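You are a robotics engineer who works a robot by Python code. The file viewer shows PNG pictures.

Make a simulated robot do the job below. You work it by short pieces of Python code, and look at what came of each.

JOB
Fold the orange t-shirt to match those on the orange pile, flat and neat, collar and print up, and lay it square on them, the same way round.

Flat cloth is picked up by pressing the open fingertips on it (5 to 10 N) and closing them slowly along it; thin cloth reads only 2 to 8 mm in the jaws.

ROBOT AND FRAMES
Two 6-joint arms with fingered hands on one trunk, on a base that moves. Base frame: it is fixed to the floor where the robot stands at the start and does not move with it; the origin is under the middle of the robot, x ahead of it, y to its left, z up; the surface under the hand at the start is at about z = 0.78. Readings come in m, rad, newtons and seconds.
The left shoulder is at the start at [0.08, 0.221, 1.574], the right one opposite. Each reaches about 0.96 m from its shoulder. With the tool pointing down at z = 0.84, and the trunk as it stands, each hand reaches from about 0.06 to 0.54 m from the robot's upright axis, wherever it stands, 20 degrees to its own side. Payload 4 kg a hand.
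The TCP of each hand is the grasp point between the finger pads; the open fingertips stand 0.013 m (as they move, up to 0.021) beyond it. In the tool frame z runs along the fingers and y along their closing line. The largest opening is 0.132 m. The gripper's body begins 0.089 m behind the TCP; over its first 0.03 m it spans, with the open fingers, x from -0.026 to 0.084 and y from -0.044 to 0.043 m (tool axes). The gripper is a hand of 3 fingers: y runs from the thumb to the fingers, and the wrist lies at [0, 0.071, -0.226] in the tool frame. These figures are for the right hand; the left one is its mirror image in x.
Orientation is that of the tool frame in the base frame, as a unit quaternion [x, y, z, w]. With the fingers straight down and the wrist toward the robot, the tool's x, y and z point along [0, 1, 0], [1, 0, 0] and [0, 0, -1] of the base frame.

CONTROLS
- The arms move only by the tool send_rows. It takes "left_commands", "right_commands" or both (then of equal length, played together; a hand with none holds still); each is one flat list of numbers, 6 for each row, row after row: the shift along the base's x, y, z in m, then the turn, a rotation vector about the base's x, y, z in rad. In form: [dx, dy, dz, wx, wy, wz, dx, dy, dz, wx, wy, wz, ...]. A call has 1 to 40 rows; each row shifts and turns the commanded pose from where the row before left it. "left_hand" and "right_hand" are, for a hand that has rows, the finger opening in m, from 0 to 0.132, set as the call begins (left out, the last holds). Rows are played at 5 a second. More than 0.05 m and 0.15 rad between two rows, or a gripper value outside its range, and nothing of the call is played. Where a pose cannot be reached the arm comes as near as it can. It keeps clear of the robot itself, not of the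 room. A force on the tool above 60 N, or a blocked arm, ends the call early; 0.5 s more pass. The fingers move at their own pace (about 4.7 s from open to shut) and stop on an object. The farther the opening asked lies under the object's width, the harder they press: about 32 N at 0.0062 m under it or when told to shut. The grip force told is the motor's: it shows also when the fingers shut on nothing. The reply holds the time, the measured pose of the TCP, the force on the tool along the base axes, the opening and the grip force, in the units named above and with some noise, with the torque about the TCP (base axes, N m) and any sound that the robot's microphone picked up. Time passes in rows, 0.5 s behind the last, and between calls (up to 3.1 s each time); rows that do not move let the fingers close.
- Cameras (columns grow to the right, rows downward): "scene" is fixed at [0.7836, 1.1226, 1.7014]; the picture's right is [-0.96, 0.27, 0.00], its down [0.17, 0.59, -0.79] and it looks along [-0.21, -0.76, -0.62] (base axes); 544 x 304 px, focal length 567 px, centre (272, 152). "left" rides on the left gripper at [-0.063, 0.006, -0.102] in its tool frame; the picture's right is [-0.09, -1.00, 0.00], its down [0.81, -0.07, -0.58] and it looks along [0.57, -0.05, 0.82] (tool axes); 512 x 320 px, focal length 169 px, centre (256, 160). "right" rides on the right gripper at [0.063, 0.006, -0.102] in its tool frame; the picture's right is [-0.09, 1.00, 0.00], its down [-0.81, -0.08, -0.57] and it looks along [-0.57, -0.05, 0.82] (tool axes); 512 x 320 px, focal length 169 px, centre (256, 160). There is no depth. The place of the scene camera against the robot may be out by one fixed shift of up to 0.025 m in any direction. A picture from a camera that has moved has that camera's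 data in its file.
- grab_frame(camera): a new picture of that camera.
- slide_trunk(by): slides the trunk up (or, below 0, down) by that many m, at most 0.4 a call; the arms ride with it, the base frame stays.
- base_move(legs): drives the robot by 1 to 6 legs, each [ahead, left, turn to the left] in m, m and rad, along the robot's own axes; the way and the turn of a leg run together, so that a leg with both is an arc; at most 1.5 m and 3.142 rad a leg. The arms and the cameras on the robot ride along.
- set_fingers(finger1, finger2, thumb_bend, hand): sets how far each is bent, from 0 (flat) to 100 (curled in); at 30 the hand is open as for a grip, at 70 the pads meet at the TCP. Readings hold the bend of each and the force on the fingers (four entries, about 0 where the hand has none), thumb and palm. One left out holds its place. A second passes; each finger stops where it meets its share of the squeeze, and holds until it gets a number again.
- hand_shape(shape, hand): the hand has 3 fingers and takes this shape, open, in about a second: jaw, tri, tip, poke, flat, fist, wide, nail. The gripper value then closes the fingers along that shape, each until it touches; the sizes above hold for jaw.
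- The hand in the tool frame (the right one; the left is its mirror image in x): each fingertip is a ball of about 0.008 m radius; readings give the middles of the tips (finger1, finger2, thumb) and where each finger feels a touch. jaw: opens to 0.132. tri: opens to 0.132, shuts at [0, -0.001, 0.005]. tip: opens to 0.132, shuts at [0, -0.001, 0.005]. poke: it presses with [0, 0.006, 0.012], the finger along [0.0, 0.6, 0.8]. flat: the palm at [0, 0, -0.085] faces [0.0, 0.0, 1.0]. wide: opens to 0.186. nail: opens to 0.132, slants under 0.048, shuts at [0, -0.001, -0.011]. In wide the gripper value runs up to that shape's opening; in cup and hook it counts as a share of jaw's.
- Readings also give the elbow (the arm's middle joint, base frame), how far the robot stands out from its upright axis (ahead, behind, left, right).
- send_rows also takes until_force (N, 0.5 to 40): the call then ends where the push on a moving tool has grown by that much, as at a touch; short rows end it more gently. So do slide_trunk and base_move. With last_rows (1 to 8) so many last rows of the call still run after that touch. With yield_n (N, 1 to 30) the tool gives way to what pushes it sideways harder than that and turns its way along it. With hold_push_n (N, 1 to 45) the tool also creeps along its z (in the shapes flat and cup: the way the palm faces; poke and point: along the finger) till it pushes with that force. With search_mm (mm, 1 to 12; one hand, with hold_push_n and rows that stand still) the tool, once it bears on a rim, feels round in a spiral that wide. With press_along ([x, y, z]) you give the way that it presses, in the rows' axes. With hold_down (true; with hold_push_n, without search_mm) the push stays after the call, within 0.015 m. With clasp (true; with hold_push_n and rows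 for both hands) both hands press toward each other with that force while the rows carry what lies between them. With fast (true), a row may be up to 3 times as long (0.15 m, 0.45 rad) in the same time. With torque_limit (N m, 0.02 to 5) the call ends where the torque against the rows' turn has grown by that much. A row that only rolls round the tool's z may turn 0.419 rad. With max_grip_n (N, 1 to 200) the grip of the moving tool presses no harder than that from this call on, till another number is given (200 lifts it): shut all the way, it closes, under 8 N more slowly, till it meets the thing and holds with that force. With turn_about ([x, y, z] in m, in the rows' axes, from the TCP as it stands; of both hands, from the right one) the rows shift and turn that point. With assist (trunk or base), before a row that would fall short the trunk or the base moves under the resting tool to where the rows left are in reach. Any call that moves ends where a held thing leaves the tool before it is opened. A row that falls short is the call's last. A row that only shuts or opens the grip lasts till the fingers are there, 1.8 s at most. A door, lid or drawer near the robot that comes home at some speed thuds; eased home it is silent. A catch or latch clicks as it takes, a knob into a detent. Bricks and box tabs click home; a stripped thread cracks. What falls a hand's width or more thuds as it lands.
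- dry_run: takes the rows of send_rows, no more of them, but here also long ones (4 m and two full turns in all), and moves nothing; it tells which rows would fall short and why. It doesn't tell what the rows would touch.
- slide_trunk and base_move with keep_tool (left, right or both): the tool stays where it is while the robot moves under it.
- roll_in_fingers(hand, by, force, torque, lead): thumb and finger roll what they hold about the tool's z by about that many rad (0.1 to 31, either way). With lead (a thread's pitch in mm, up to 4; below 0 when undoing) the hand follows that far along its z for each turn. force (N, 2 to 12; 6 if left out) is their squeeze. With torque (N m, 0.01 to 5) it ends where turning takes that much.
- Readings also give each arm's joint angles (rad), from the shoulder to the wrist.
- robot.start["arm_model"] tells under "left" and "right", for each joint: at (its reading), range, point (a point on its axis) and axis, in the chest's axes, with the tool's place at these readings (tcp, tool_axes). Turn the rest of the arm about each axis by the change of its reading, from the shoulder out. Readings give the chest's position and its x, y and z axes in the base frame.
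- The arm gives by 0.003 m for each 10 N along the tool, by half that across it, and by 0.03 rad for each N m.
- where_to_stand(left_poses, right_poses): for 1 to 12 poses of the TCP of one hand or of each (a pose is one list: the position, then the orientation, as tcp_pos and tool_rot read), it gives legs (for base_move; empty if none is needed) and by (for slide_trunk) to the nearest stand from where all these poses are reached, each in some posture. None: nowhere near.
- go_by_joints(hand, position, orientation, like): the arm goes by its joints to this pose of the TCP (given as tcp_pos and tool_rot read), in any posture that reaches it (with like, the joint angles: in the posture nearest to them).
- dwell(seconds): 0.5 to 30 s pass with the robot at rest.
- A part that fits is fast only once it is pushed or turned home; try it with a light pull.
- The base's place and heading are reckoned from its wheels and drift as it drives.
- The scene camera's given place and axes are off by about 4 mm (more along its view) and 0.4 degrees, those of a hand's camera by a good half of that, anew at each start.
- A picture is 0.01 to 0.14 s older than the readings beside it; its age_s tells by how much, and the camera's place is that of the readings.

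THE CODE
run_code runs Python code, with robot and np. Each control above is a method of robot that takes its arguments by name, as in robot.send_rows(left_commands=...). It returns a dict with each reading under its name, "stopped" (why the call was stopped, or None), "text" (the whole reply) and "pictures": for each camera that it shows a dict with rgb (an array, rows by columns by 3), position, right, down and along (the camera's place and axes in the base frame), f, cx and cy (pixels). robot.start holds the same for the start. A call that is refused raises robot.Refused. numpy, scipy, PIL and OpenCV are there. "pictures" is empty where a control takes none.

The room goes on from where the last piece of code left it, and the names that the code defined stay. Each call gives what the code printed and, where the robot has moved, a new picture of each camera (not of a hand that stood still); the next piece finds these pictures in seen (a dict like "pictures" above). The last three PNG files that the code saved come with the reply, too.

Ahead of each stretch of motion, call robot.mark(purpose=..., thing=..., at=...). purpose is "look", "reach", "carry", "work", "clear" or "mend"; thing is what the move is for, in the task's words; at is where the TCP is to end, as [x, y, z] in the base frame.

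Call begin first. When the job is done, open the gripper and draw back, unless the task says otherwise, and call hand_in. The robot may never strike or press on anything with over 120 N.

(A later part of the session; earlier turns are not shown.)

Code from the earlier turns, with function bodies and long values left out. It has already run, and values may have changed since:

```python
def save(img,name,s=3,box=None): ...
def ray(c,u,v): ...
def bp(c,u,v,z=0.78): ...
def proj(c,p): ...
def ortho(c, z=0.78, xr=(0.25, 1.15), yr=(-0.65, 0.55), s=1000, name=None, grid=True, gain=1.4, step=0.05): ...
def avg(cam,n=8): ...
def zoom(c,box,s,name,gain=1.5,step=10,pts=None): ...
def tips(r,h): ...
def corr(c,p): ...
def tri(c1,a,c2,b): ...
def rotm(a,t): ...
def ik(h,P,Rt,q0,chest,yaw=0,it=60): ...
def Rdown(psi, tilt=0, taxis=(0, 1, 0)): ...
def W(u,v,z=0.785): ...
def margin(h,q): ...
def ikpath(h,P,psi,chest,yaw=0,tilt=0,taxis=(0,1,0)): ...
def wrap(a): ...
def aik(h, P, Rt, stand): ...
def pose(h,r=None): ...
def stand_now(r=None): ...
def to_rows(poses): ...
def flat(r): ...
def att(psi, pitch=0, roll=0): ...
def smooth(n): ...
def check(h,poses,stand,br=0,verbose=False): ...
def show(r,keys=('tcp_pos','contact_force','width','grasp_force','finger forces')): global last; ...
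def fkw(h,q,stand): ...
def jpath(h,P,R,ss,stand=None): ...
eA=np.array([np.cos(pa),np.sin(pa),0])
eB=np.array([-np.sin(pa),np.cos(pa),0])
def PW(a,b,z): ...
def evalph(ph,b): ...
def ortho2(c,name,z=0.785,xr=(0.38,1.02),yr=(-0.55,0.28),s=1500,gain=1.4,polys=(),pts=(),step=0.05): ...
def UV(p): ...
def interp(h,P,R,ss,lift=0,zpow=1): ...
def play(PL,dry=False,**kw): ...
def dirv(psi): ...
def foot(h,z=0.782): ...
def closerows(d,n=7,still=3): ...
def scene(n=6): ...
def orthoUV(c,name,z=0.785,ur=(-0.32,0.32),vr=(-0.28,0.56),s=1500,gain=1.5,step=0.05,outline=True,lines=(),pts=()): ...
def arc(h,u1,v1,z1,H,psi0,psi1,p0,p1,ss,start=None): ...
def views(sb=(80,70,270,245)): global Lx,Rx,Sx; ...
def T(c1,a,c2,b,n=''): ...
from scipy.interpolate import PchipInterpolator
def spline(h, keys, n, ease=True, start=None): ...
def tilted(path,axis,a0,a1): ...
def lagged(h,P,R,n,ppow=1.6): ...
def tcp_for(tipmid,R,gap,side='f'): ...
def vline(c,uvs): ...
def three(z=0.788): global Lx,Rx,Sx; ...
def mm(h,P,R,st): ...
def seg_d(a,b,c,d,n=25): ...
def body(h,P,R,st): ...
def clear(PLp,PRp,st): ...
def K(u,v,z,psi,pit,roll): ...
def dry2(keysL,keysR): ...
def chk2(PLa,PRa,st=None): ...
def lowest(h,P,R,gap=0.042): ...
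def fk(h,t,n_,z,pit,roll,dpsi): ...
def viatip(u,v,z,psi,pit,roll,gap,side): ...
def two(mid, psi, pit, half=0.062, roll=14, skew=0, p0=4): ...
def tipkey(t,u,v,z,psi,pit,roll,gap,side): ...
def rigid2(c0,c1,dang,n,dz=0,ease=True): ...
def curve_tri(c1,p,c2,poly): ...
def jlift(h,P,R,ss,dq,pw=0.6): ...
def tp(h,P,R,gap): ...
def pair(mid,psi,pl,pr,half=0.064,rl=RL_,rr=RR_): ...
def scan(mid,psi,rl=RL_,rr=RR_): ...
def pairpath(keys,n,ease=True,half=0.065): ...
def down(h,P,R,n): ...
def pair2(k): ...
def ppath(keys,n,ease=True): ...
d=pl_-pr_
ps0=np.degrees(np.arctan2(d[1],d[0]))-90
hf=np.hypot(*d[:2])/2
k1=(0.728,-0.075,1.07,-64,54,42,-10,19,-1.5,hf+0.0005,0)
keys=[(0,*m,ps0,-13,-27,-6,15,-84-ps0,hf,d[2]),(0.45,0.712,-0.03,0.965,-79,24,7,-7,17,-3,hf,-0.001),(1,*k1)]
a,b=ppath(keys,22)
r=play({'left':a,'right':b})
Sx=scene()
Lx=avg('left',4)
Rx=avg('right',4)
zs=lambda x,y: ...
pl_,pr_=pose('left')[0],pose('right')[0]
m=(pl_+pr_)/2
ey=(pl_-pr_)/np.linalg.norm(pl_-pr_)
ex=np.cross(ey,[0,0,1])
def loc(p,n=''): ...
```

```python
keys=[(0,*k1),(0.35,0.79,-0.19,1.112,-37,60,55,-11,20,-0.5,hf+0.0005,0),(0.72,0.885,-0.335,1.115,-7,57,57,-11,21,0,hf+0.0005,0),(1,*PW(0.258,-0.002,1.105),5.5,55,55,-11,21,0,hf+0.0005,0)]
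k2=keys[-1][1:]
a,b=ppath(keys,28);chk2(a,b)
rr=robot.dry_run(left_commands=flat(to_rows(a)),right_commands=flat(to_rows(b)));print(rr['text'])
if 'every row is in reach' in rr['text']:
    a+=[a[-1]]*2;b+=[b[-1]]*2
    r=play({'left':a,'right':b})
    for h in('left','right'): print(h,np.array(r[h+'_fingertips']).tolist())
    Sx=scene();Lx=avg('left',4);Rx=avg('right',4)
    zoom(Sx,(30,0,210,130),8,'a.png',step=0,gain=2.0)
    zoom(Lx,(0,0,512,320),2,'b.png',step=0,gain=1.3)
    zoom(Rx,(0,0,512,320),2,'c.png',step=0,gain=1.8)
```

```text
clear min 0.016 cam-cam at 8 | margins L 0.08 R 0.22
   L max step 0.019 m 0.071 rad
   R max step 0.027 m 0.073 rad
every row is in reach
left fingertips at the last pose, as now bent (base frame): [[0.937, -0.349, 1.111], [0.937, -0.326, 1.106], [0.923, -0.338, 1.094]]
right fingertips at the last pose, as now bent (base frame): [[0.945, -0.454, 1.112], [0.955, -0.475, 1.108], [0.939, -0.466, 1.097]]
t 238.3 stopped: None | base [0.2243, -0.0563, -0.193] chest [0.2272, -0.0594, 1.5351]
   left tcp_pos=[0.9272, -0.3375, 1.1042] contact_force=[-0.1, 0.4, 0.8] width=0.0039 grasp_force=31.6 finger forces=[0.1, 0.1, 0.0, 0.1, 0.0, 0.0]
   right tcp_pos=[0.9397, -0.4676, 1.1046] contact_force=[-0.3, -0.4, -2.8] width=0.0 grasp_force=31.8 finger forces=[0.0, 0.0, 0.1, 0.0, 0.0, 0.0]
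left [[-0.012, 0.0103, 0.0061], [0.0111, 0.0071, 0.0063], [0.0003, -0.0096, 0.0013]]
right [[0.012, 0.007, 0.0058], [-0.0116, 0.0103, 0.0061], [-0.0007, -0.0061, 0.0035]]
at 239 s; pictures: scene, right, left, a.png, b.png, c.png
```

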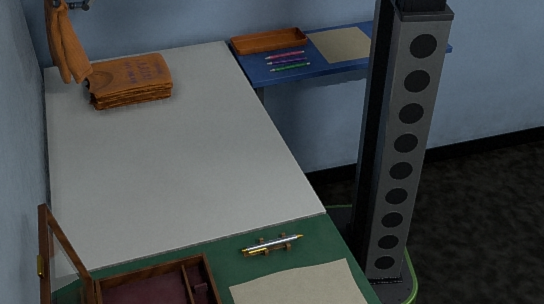

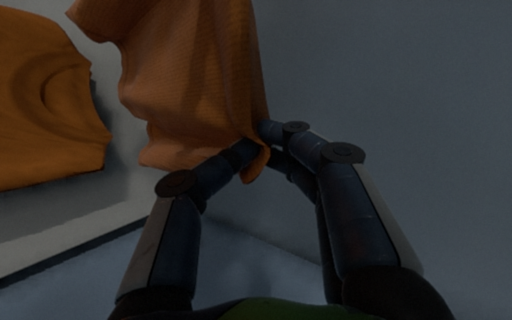

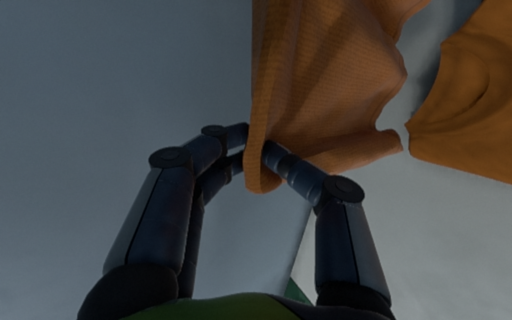

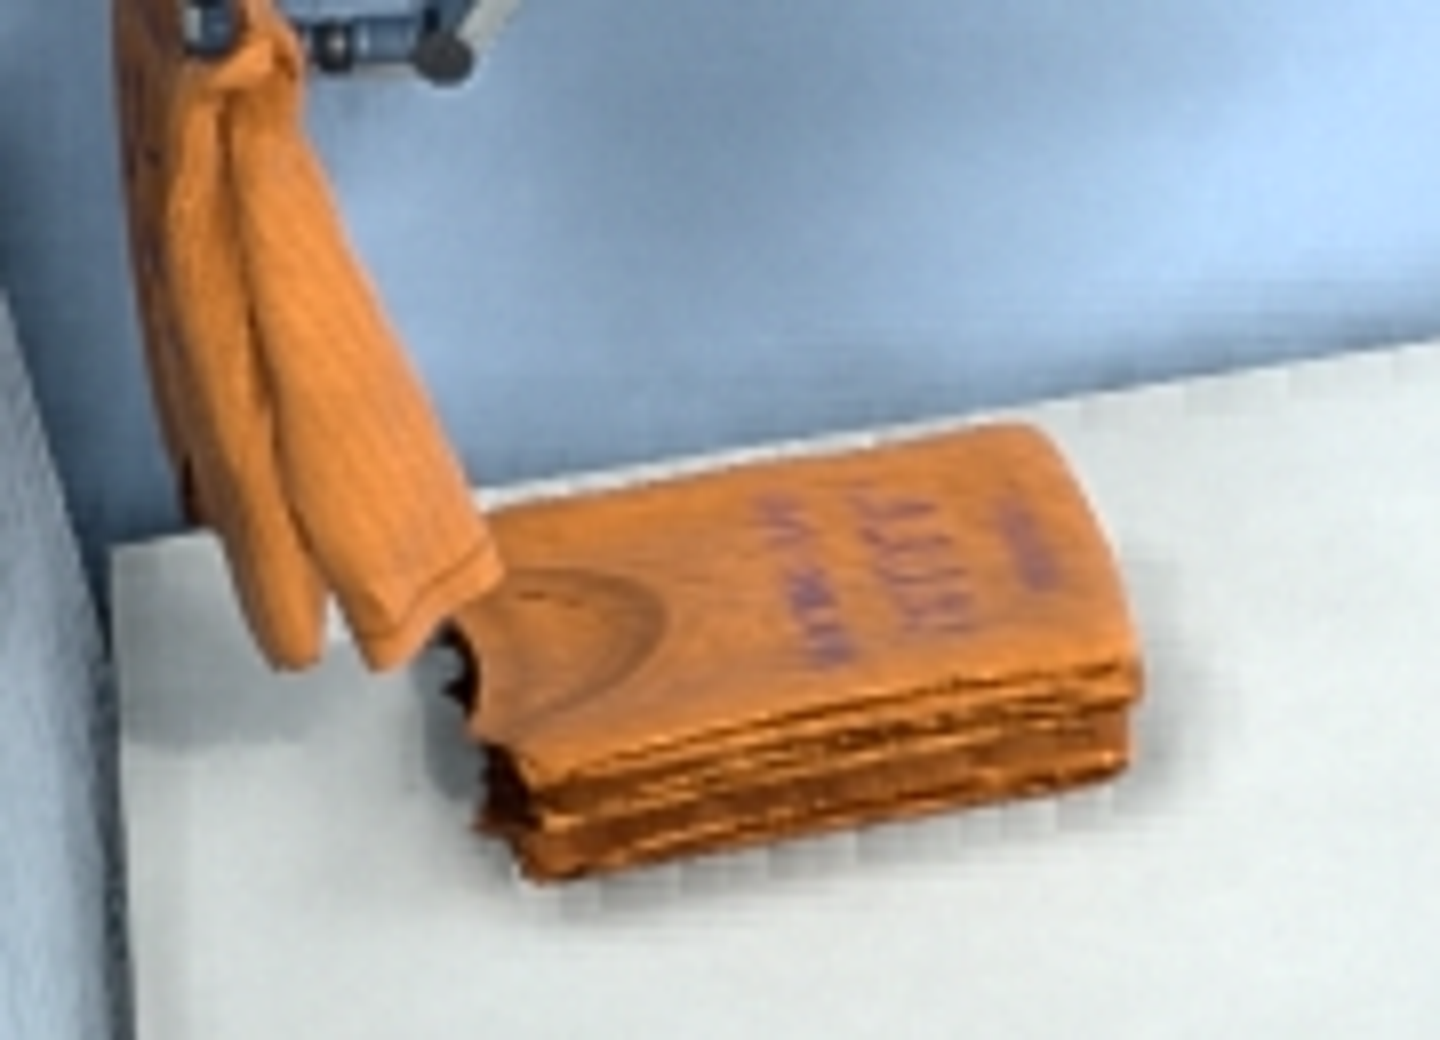

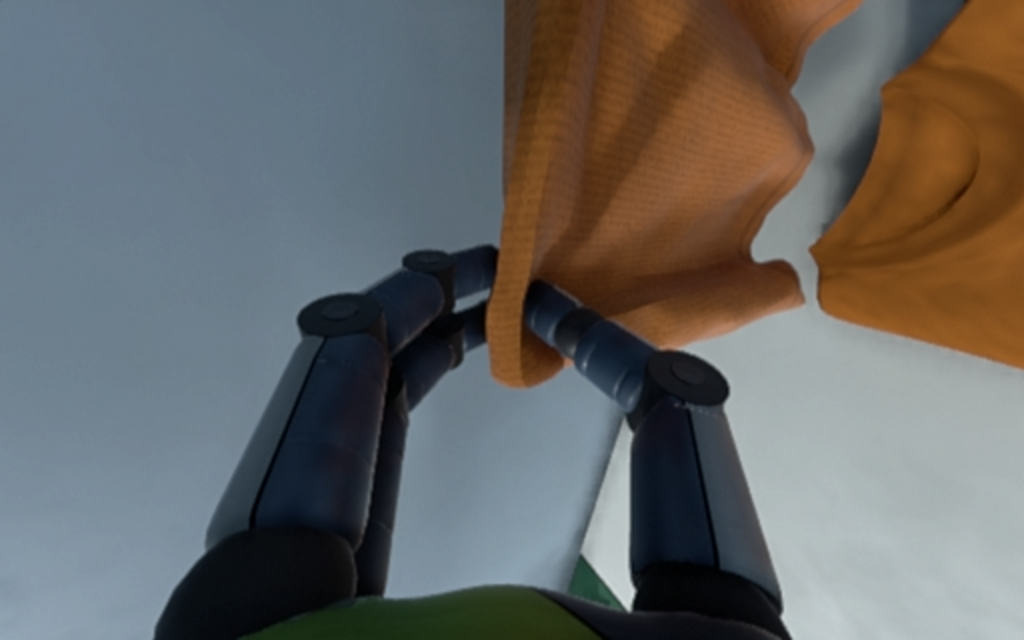

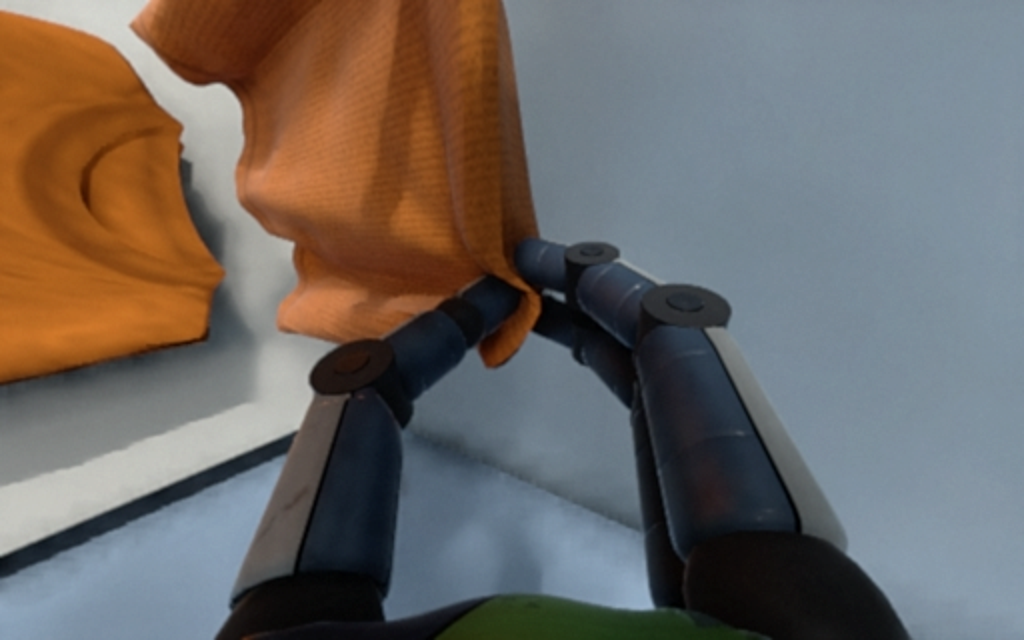

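```python
zs=lambda x,y:(30+x/8,y/8)
PN0=PW(0,0,0)
def AB(p): d=np.array(p)-PN0;return np.array([d@eA,d@eB,p[2]]).round(4)
def onb(c,px,b):
    d=ray(c,*px);t=(b-(c['position']-PN0)@eB)/(d@eB);return AB(c['position']+t*d)
print('TCP',AB(pose('left')[0]),AB(pose('right')[0]))
for nme,px in(('shoulder',(295,670)),('hem corner',(385,672)),('flare',(502,578))):
    print(nme,[onb(Sx,zs(*px),b).tolist() for b in(0.06,0.08,0.1)])
print(AB(tri(Sx,zs(502,578),Rx,(66,12))[0]),tri(Sx,zs(502,578),Rx,(66,12))[1])
print(AB(tri(Sx,zs(502,578),Lx,(393,131))[0]),tri(Sx,zs(502,578),Lx,(393,131))[1])
print(AB(tri(Sx,zs(385,672),Lx,(402,151))[0]),tri(Sx,zs(385,672),Lx,(402,151))[1])
print('pile L cam',[AB(bp(Lx,*p,0.836)).tolist() for p in((405,125),(410,155),(442,43),(511,183))])
print('pile R cam',[AB(bp(Rx,*p,0.836)).tolist() for p in((112,136),(104,170),(91,63),(1,191),(60,25),(1,7))])
print('pile scene',[AB(bp(Sx,*zs(*p),0.836)).tolist() for p in((470,722),(535,782),(1135,660),(1035,428),(480,515))])
p,e=tri(Lx,(405,125),Rx,(91,63));print(AB(p),e);p,e=tri(Lx,(442,43),Rx,(112,136));print(AB(p),e)
```

```text
TCP [0.2574 0.0631 1.1042] [ 0.2574 -0.0676  1.1046]
shoulder [[0.2917, 0.06, 0.8744], [0.291, 0.08, 0.8856], [0.2904, 0.1, 0.8968]]
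hem corner [[0.2629, 0.06, 0.8674], [0.2627, 0.08, 0.8787], [0.2624, 0.1, 0.89]]
flare [[0.2177, 0.06, 0.8955], [0.218, 0.08, 0.9064], [0.2184, 0.1, 0.9173]]
[0.2181 0.0781 0.9054] 0.0003303368167512268
[0.2273 0.0604 0.8986] 0.01990085367432691
[0.2435 0.0846 0.8772] 0.038841441259655364
pile L cam [[0.2418, 0.0559, 0.836], [0.2204, 0.097, 0.836], [0.2418, -0.0488, 0.836], [0.1285, 0.0957, 0.836]]
pile R cam [[0.2413, -0.0526, 0.836], [0.2197, -0.102, 0.836], [0.242, 0.0514, 0.836], [0.1294, -0.0993, 0.836], [0.2223, 0.092, 0.836], [0.1801, 0.0957, 0.836]]
pile scene [[0.239, 0.0503, 0.836], [0.2225, 0.0988, 0.836], [0.0083, 0.0933, 0.836], [0.0052, -0.0932, 0.836], [0.2176, -0.1006, 0.836]]
[0.2474 0.0584 0.8114] 0.0004992112147654741
[ 0.2461 -0.053   0.8156] 0.0002897737491871157
at 239 s; pictures: none, as the robot has not moved
```

```python
zoom(Rx,(200,80,330,200),9,'a.png',step=0,gain=2.8)
zoom(Lx,(200,80,330,200),9,'b.png',step=0,gain=2.0)
def PK(t,a_,b_,z,pit=55,psi=5.5): return (t,*PW(a_,b_,z),psi,pit,pit,-11,21,0,hf+0.0005,0)
keys=[PK(0,0.2574,-0.002,1.1045),PK(0.2,0.273,-0.002,1.068),PK(0.36,0.268,-0.002,1.037),PK(0.66,0.20,-0.002,1.018),PK(1,0.128,-0.002,0.985)]
a,b=ppath(keys,20);chk2(a,b);print([AB((p[0]+q[0])/2)[[0,2]].tolist() for p,q in zip(a,b)])
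print(robot.dry_run(left_commands=flat(to_rows(a)),right_commands=flat(to_rows(b)))['text'])
```

```text
clear min 0.018 cam-cam at 1 | margins L 0.53 R 0.35
   L max step 0.018 m 0.002 rad
   R max step 0.018 m 0.004 rad
[[0.2574, 1.1044], [0.2612, 1.0994], [0.2653, 1.0931], [0.2691, 1.0856], [0.2719, 1.077], [0.273, 1.0674], [0.2722, 1.0556], [0.2701, 1.0434], [0.2669, 1.0355], [0.2578, 1.0307], [0.243, 1.0271], [0.2256, 1.024], [0.2086, 1.0205], [0.1947, 1.0161], [0.1822, 1.0113], [0.1704, 1.0063], [0.1595, 1.0014], [0.1498, 0.9966], [0.1411, 0.9922], [0.1339, 0.9883], [0.128, 0.985]]
every row is in reach
left fingertips at the last pose, as now bent (base frame): [[0.808, -0.362, 0.991], [0.808, -0.338, 0.986], [0.794, -0.351, 0.976]]
right fingertips at the last pose, as now bent (base frame): [[0.815, -0.465, 0.99], [0.826, -0.487, 0.987], [0.81, -0.478, 0.978]]
at 242 s; pictures: scene, a.png, b.png
```

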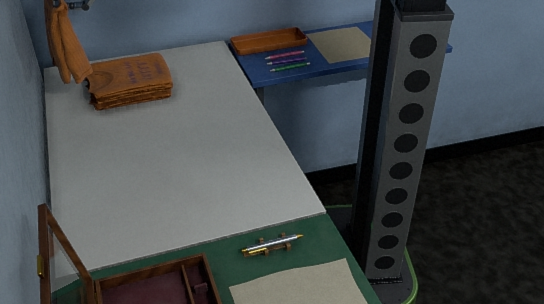

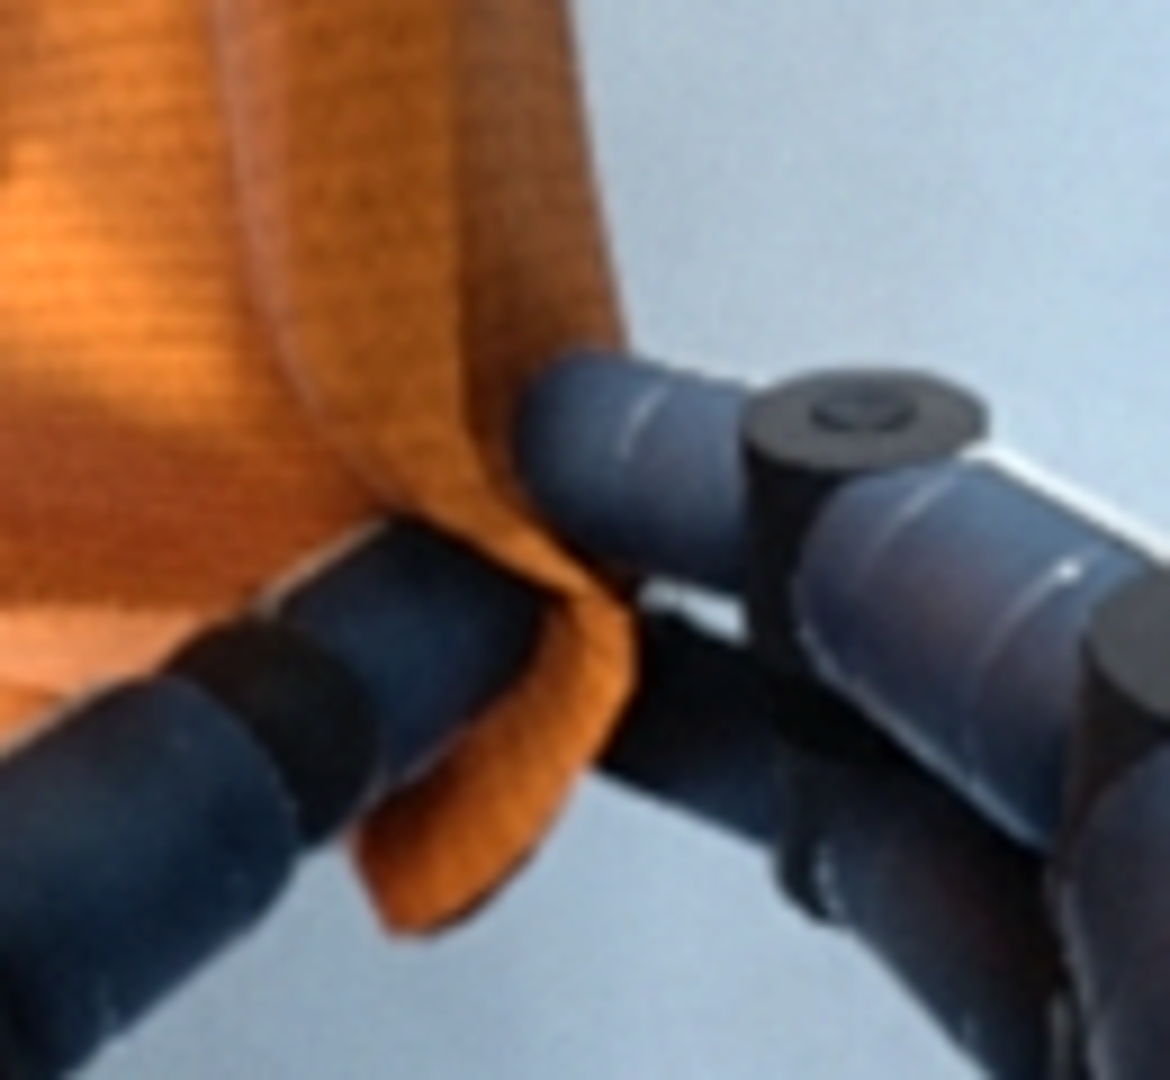

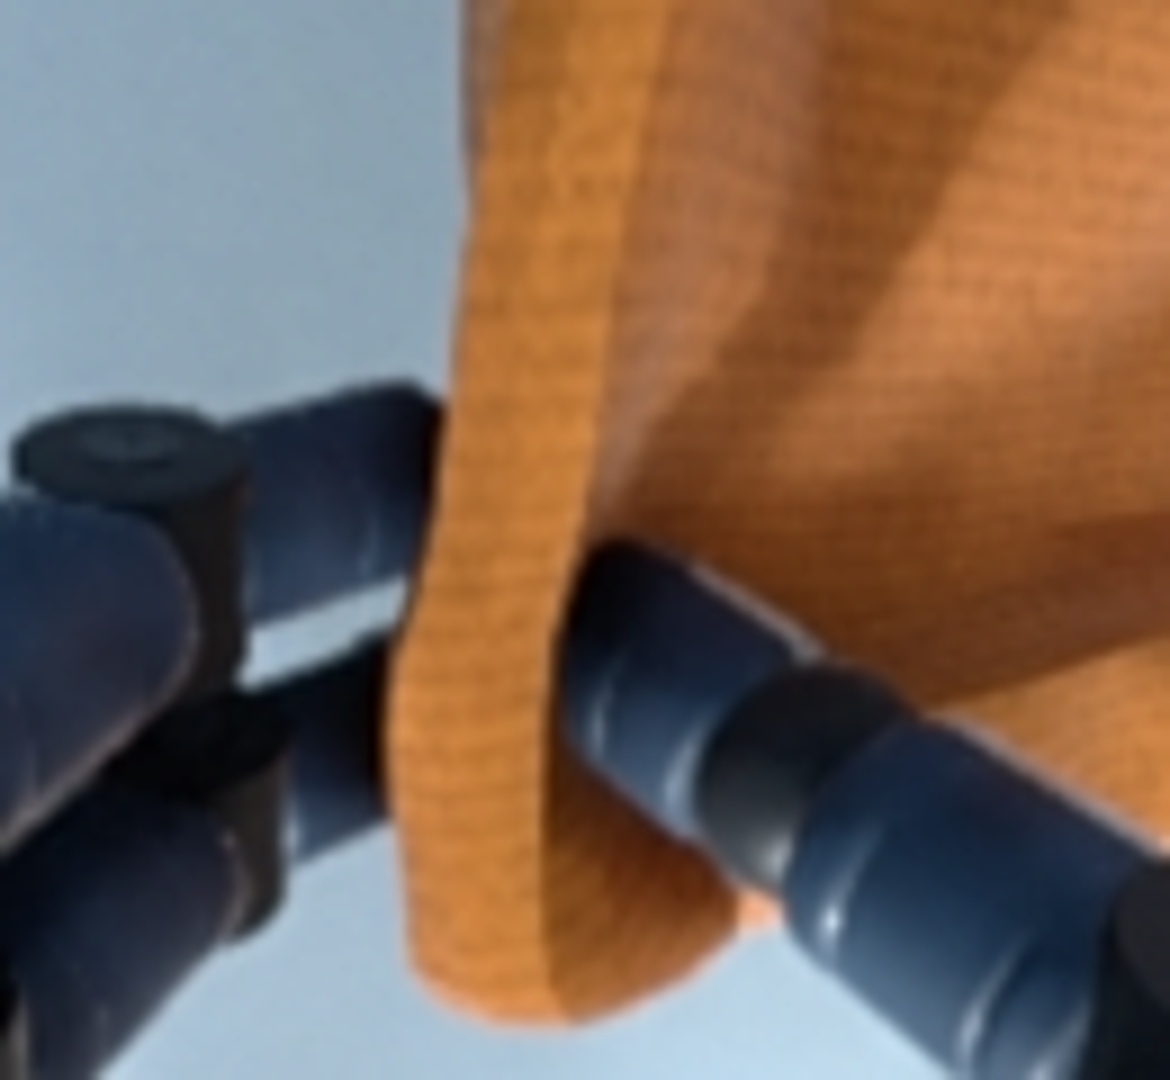

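```python
r=play({'left':a,'right':b})
for h in('left','right'): print(h,np.array(r[h+'_fingertips']).tolist())
Sx=scene(4);Lx=avg('left',2);Rx=avg('right',2)
zoom(Sx,(50,0,210,130),8,'a.png',step=0,gain=2.0)
zoom(Lx,(0,0,512,320),3,'b.png',step=0,gain=1.6)
zoom(Rx,(0,0,512,320),3,'c.png',step=0,gain=2.2)
```

```text
t 249.4 stopped: None | base [0.2243, -0.0563, -0.193] chest [0.2257, -0.0594, 1.5351]
   left tcp_pos=[0.798, -0.3497, 0.9851] contact_force=[-0.4, 1.0, -0.2] width=0.0039 grasp_force=32.1 finger forces=[0.1, 0.0, 0.1, 0.0, 0.0, 0.0]
   right tcp_pos=[0.8107, -0.4786, 0.985] contact_force=[-0.1, -0.3, -2.0] width=0.0 grasp_force=31.7 finger forces=[0.1, 0.1, 0.1, 0.1, 0.0, 0.0]
left [[-0.012, 0.0103, 0.0061], [0.0111, 0.0071, 0.0063], [0.0003, -0.0096, 0.0013]]
right [[0.012, 0.007, 0.0058], [-0.0116, 0.0103, 0.0061], [-0.0007, -0.0061, 0.0035]]
at 250 s; pictures: scene, right, left, a.png, b.png, c.png
```

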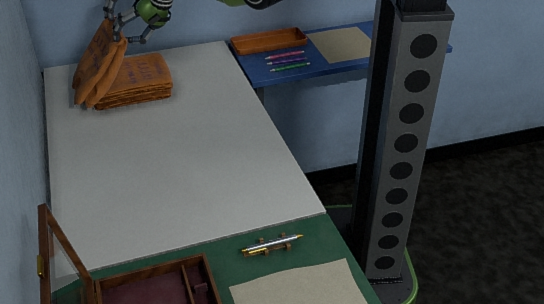

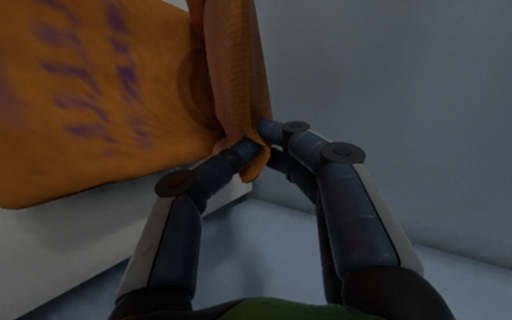

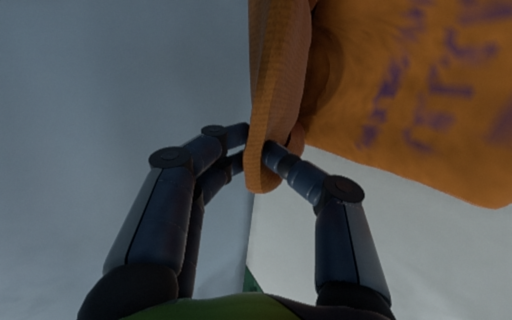

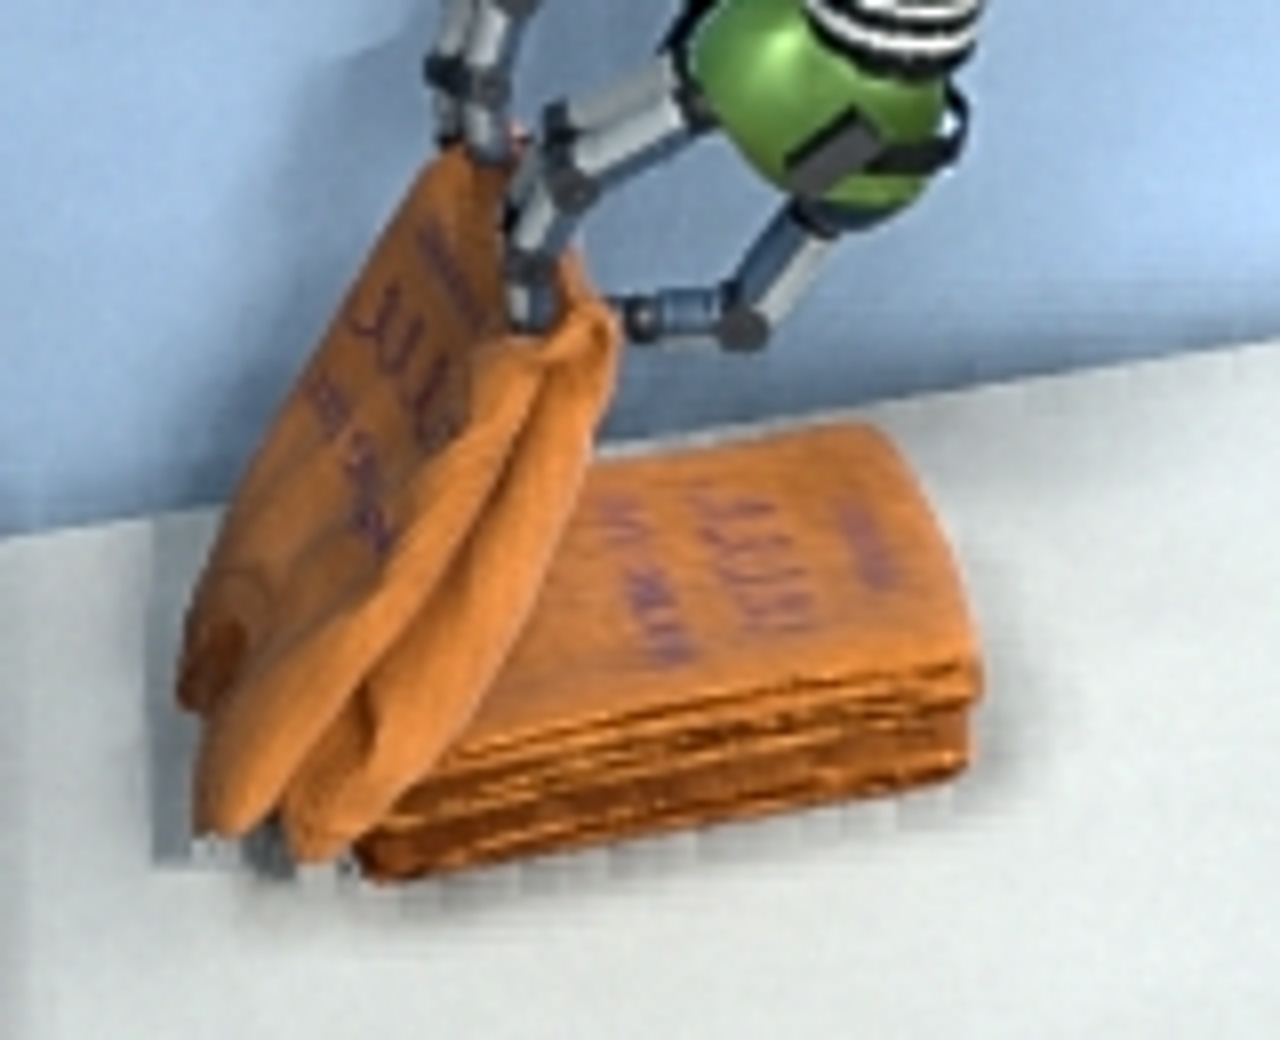

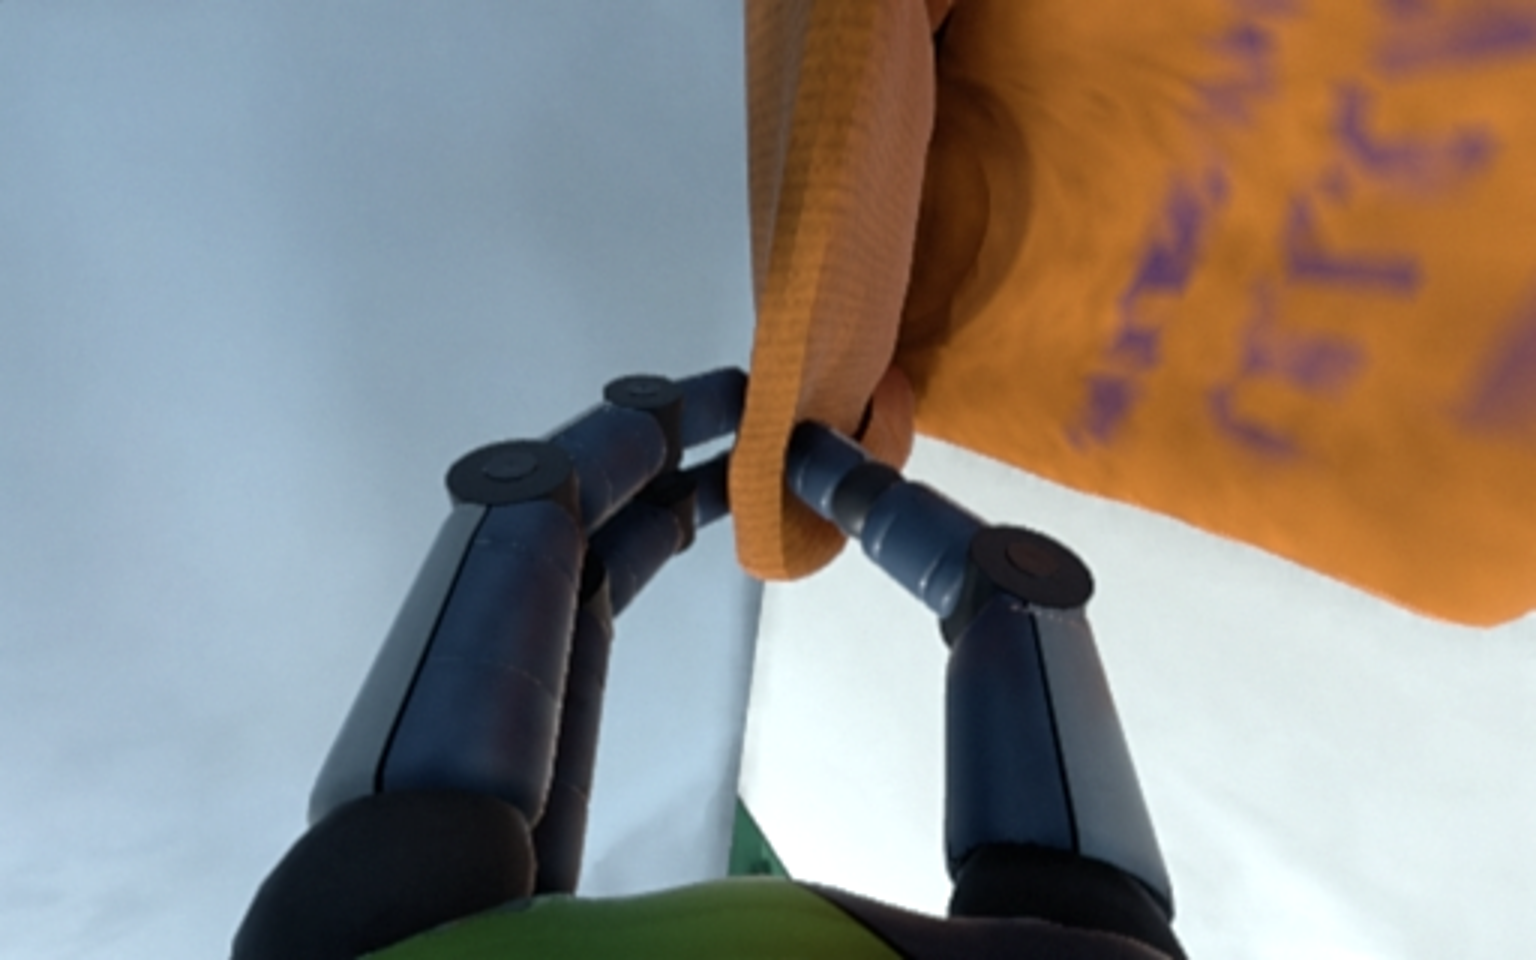

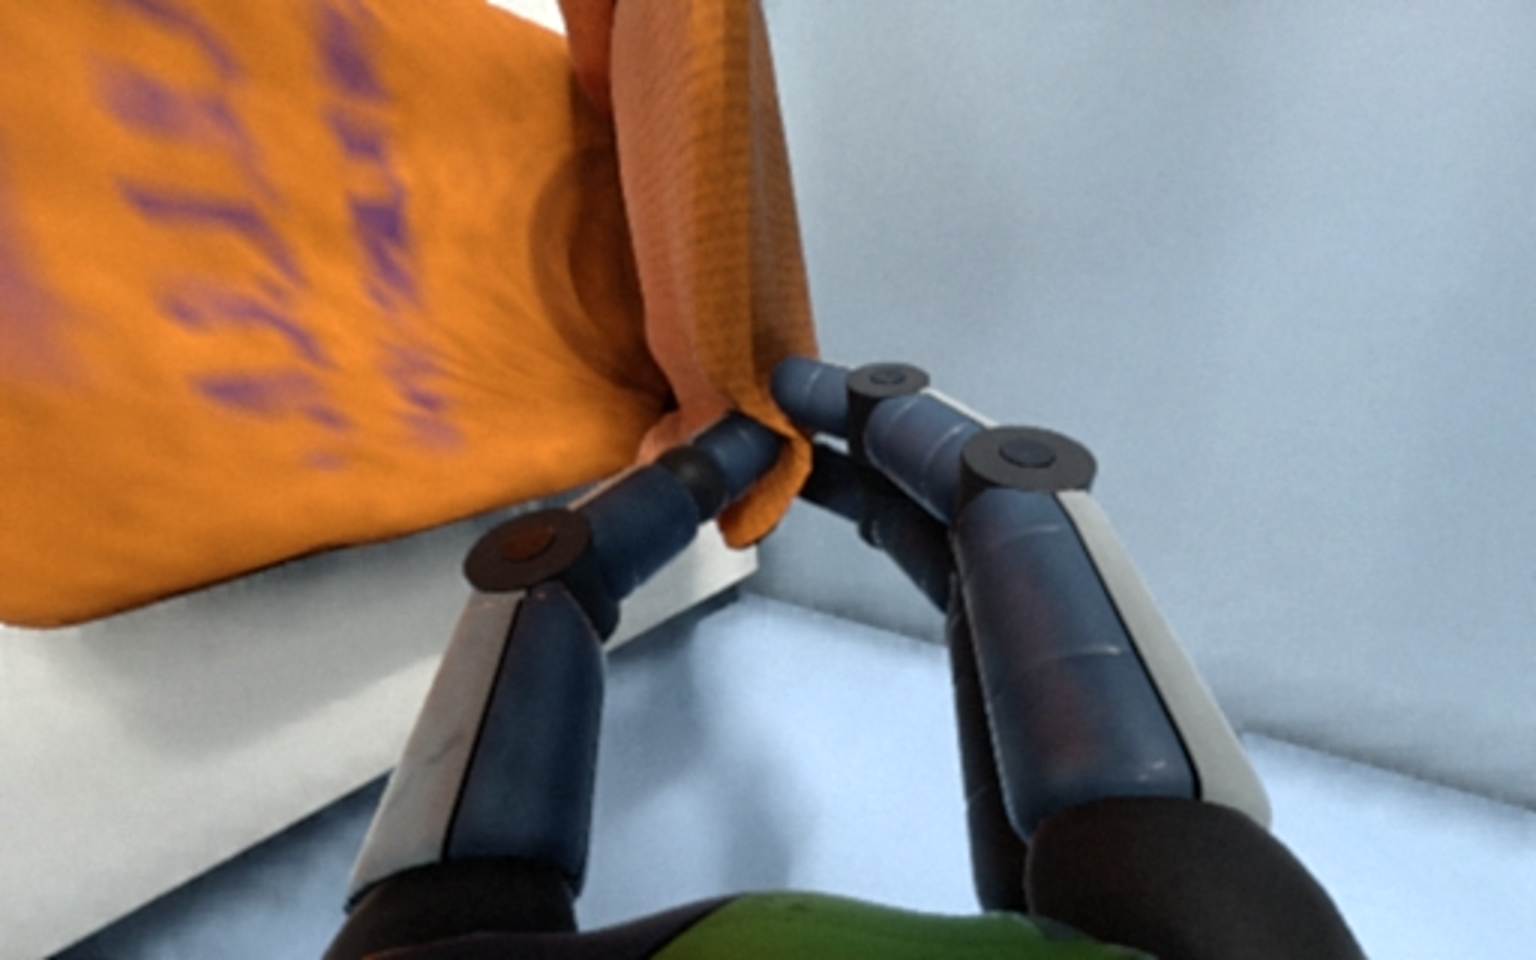

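```python
keys=[PK(0,0.128,-0.002,0.985),PK(0.33,0.083,-0.002,0.958),PK(0.68,0.043,-0.002,0.917,pit=56),PK(1,0.016,-0.002,0.876,pit=57)]
a,b=ppath(keys,15);chk2(a,b);print([round(aik('left',*x,stand_now())[0][4],3) for x in a[::3]])
r=play({'left':a,'right':b})
for h in('left','right'): print(h,np.array(r[h+'_fingertips']).tolist(),[AB(p).tolist() for p in tips(r,h)])
Sx=scene(4);Lx=avg('left',2);Rx=avg('right',2)
zoom(Sx,(60,20,200,125),10,'a.png',step=0,gain=2.0)
zoom(Lx,(0,0,512,320),3,'b.png',step=0,gain=1.6)
zoom(Rx,(0,0,512,320),3,'c.png',step=0,gain=2.2)
```

```text
clear min 0.018 cam-cam at 1 | margins L 0.61 R 0.41
   L max step 0.014 m 0.005 rad
   R max step 0.014 m 0.006 rad
[np.float64(0.668), np.float64(0.667), np.float64(0.669), np.float64(0.679), np.float64(0.693), np.float64(0.704)]
t 253.0 stopped: None | base [0.2243, -0.0563, -0.193] chest [0.2248, -0.0595, 1.5351]
   left tcp_pos=[0.6873, -0.3611, 0.8765] contact_force=[-0.3, 0.7, 0.3] width=0.0039 grasp_force=32.0 finger forces=[0.0, 0.0, 0.0, 0.0, 0.1, 0.1]
   right tcp_pos=[0.6996, -0.4903, 0.8758] contact_force=[-0.4, -0.1, -1.6] width=0.0 grasp_force=32.3 finger forces=[0.1, 0.0, 0.1, 0.0, 0.0, 0.0]
left [[-0.012, 0.0103, 0.0061], [0.0111, 0.0071, 0.0063], [0.0003, -0.0096, 0.0013]] [[0.0251, 0.0497, 0.8831], [0.0272, 0.0723, 0.8779], [0.0122, 0.0627, 0.8677]]
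right [[0.012, 0.007, 0.0058], [-0.0116, 0.0103, 0.0061], [-0.0007, -0.0061, 0.0035]] [[0.021, -0.0539, 0.881], [0.0301, -0.0759, 0.8791], [0.0159, -0.0666, 0.8688]]
at 253 s; pictures: scene, right, left, a.png, b.png, c.png
```

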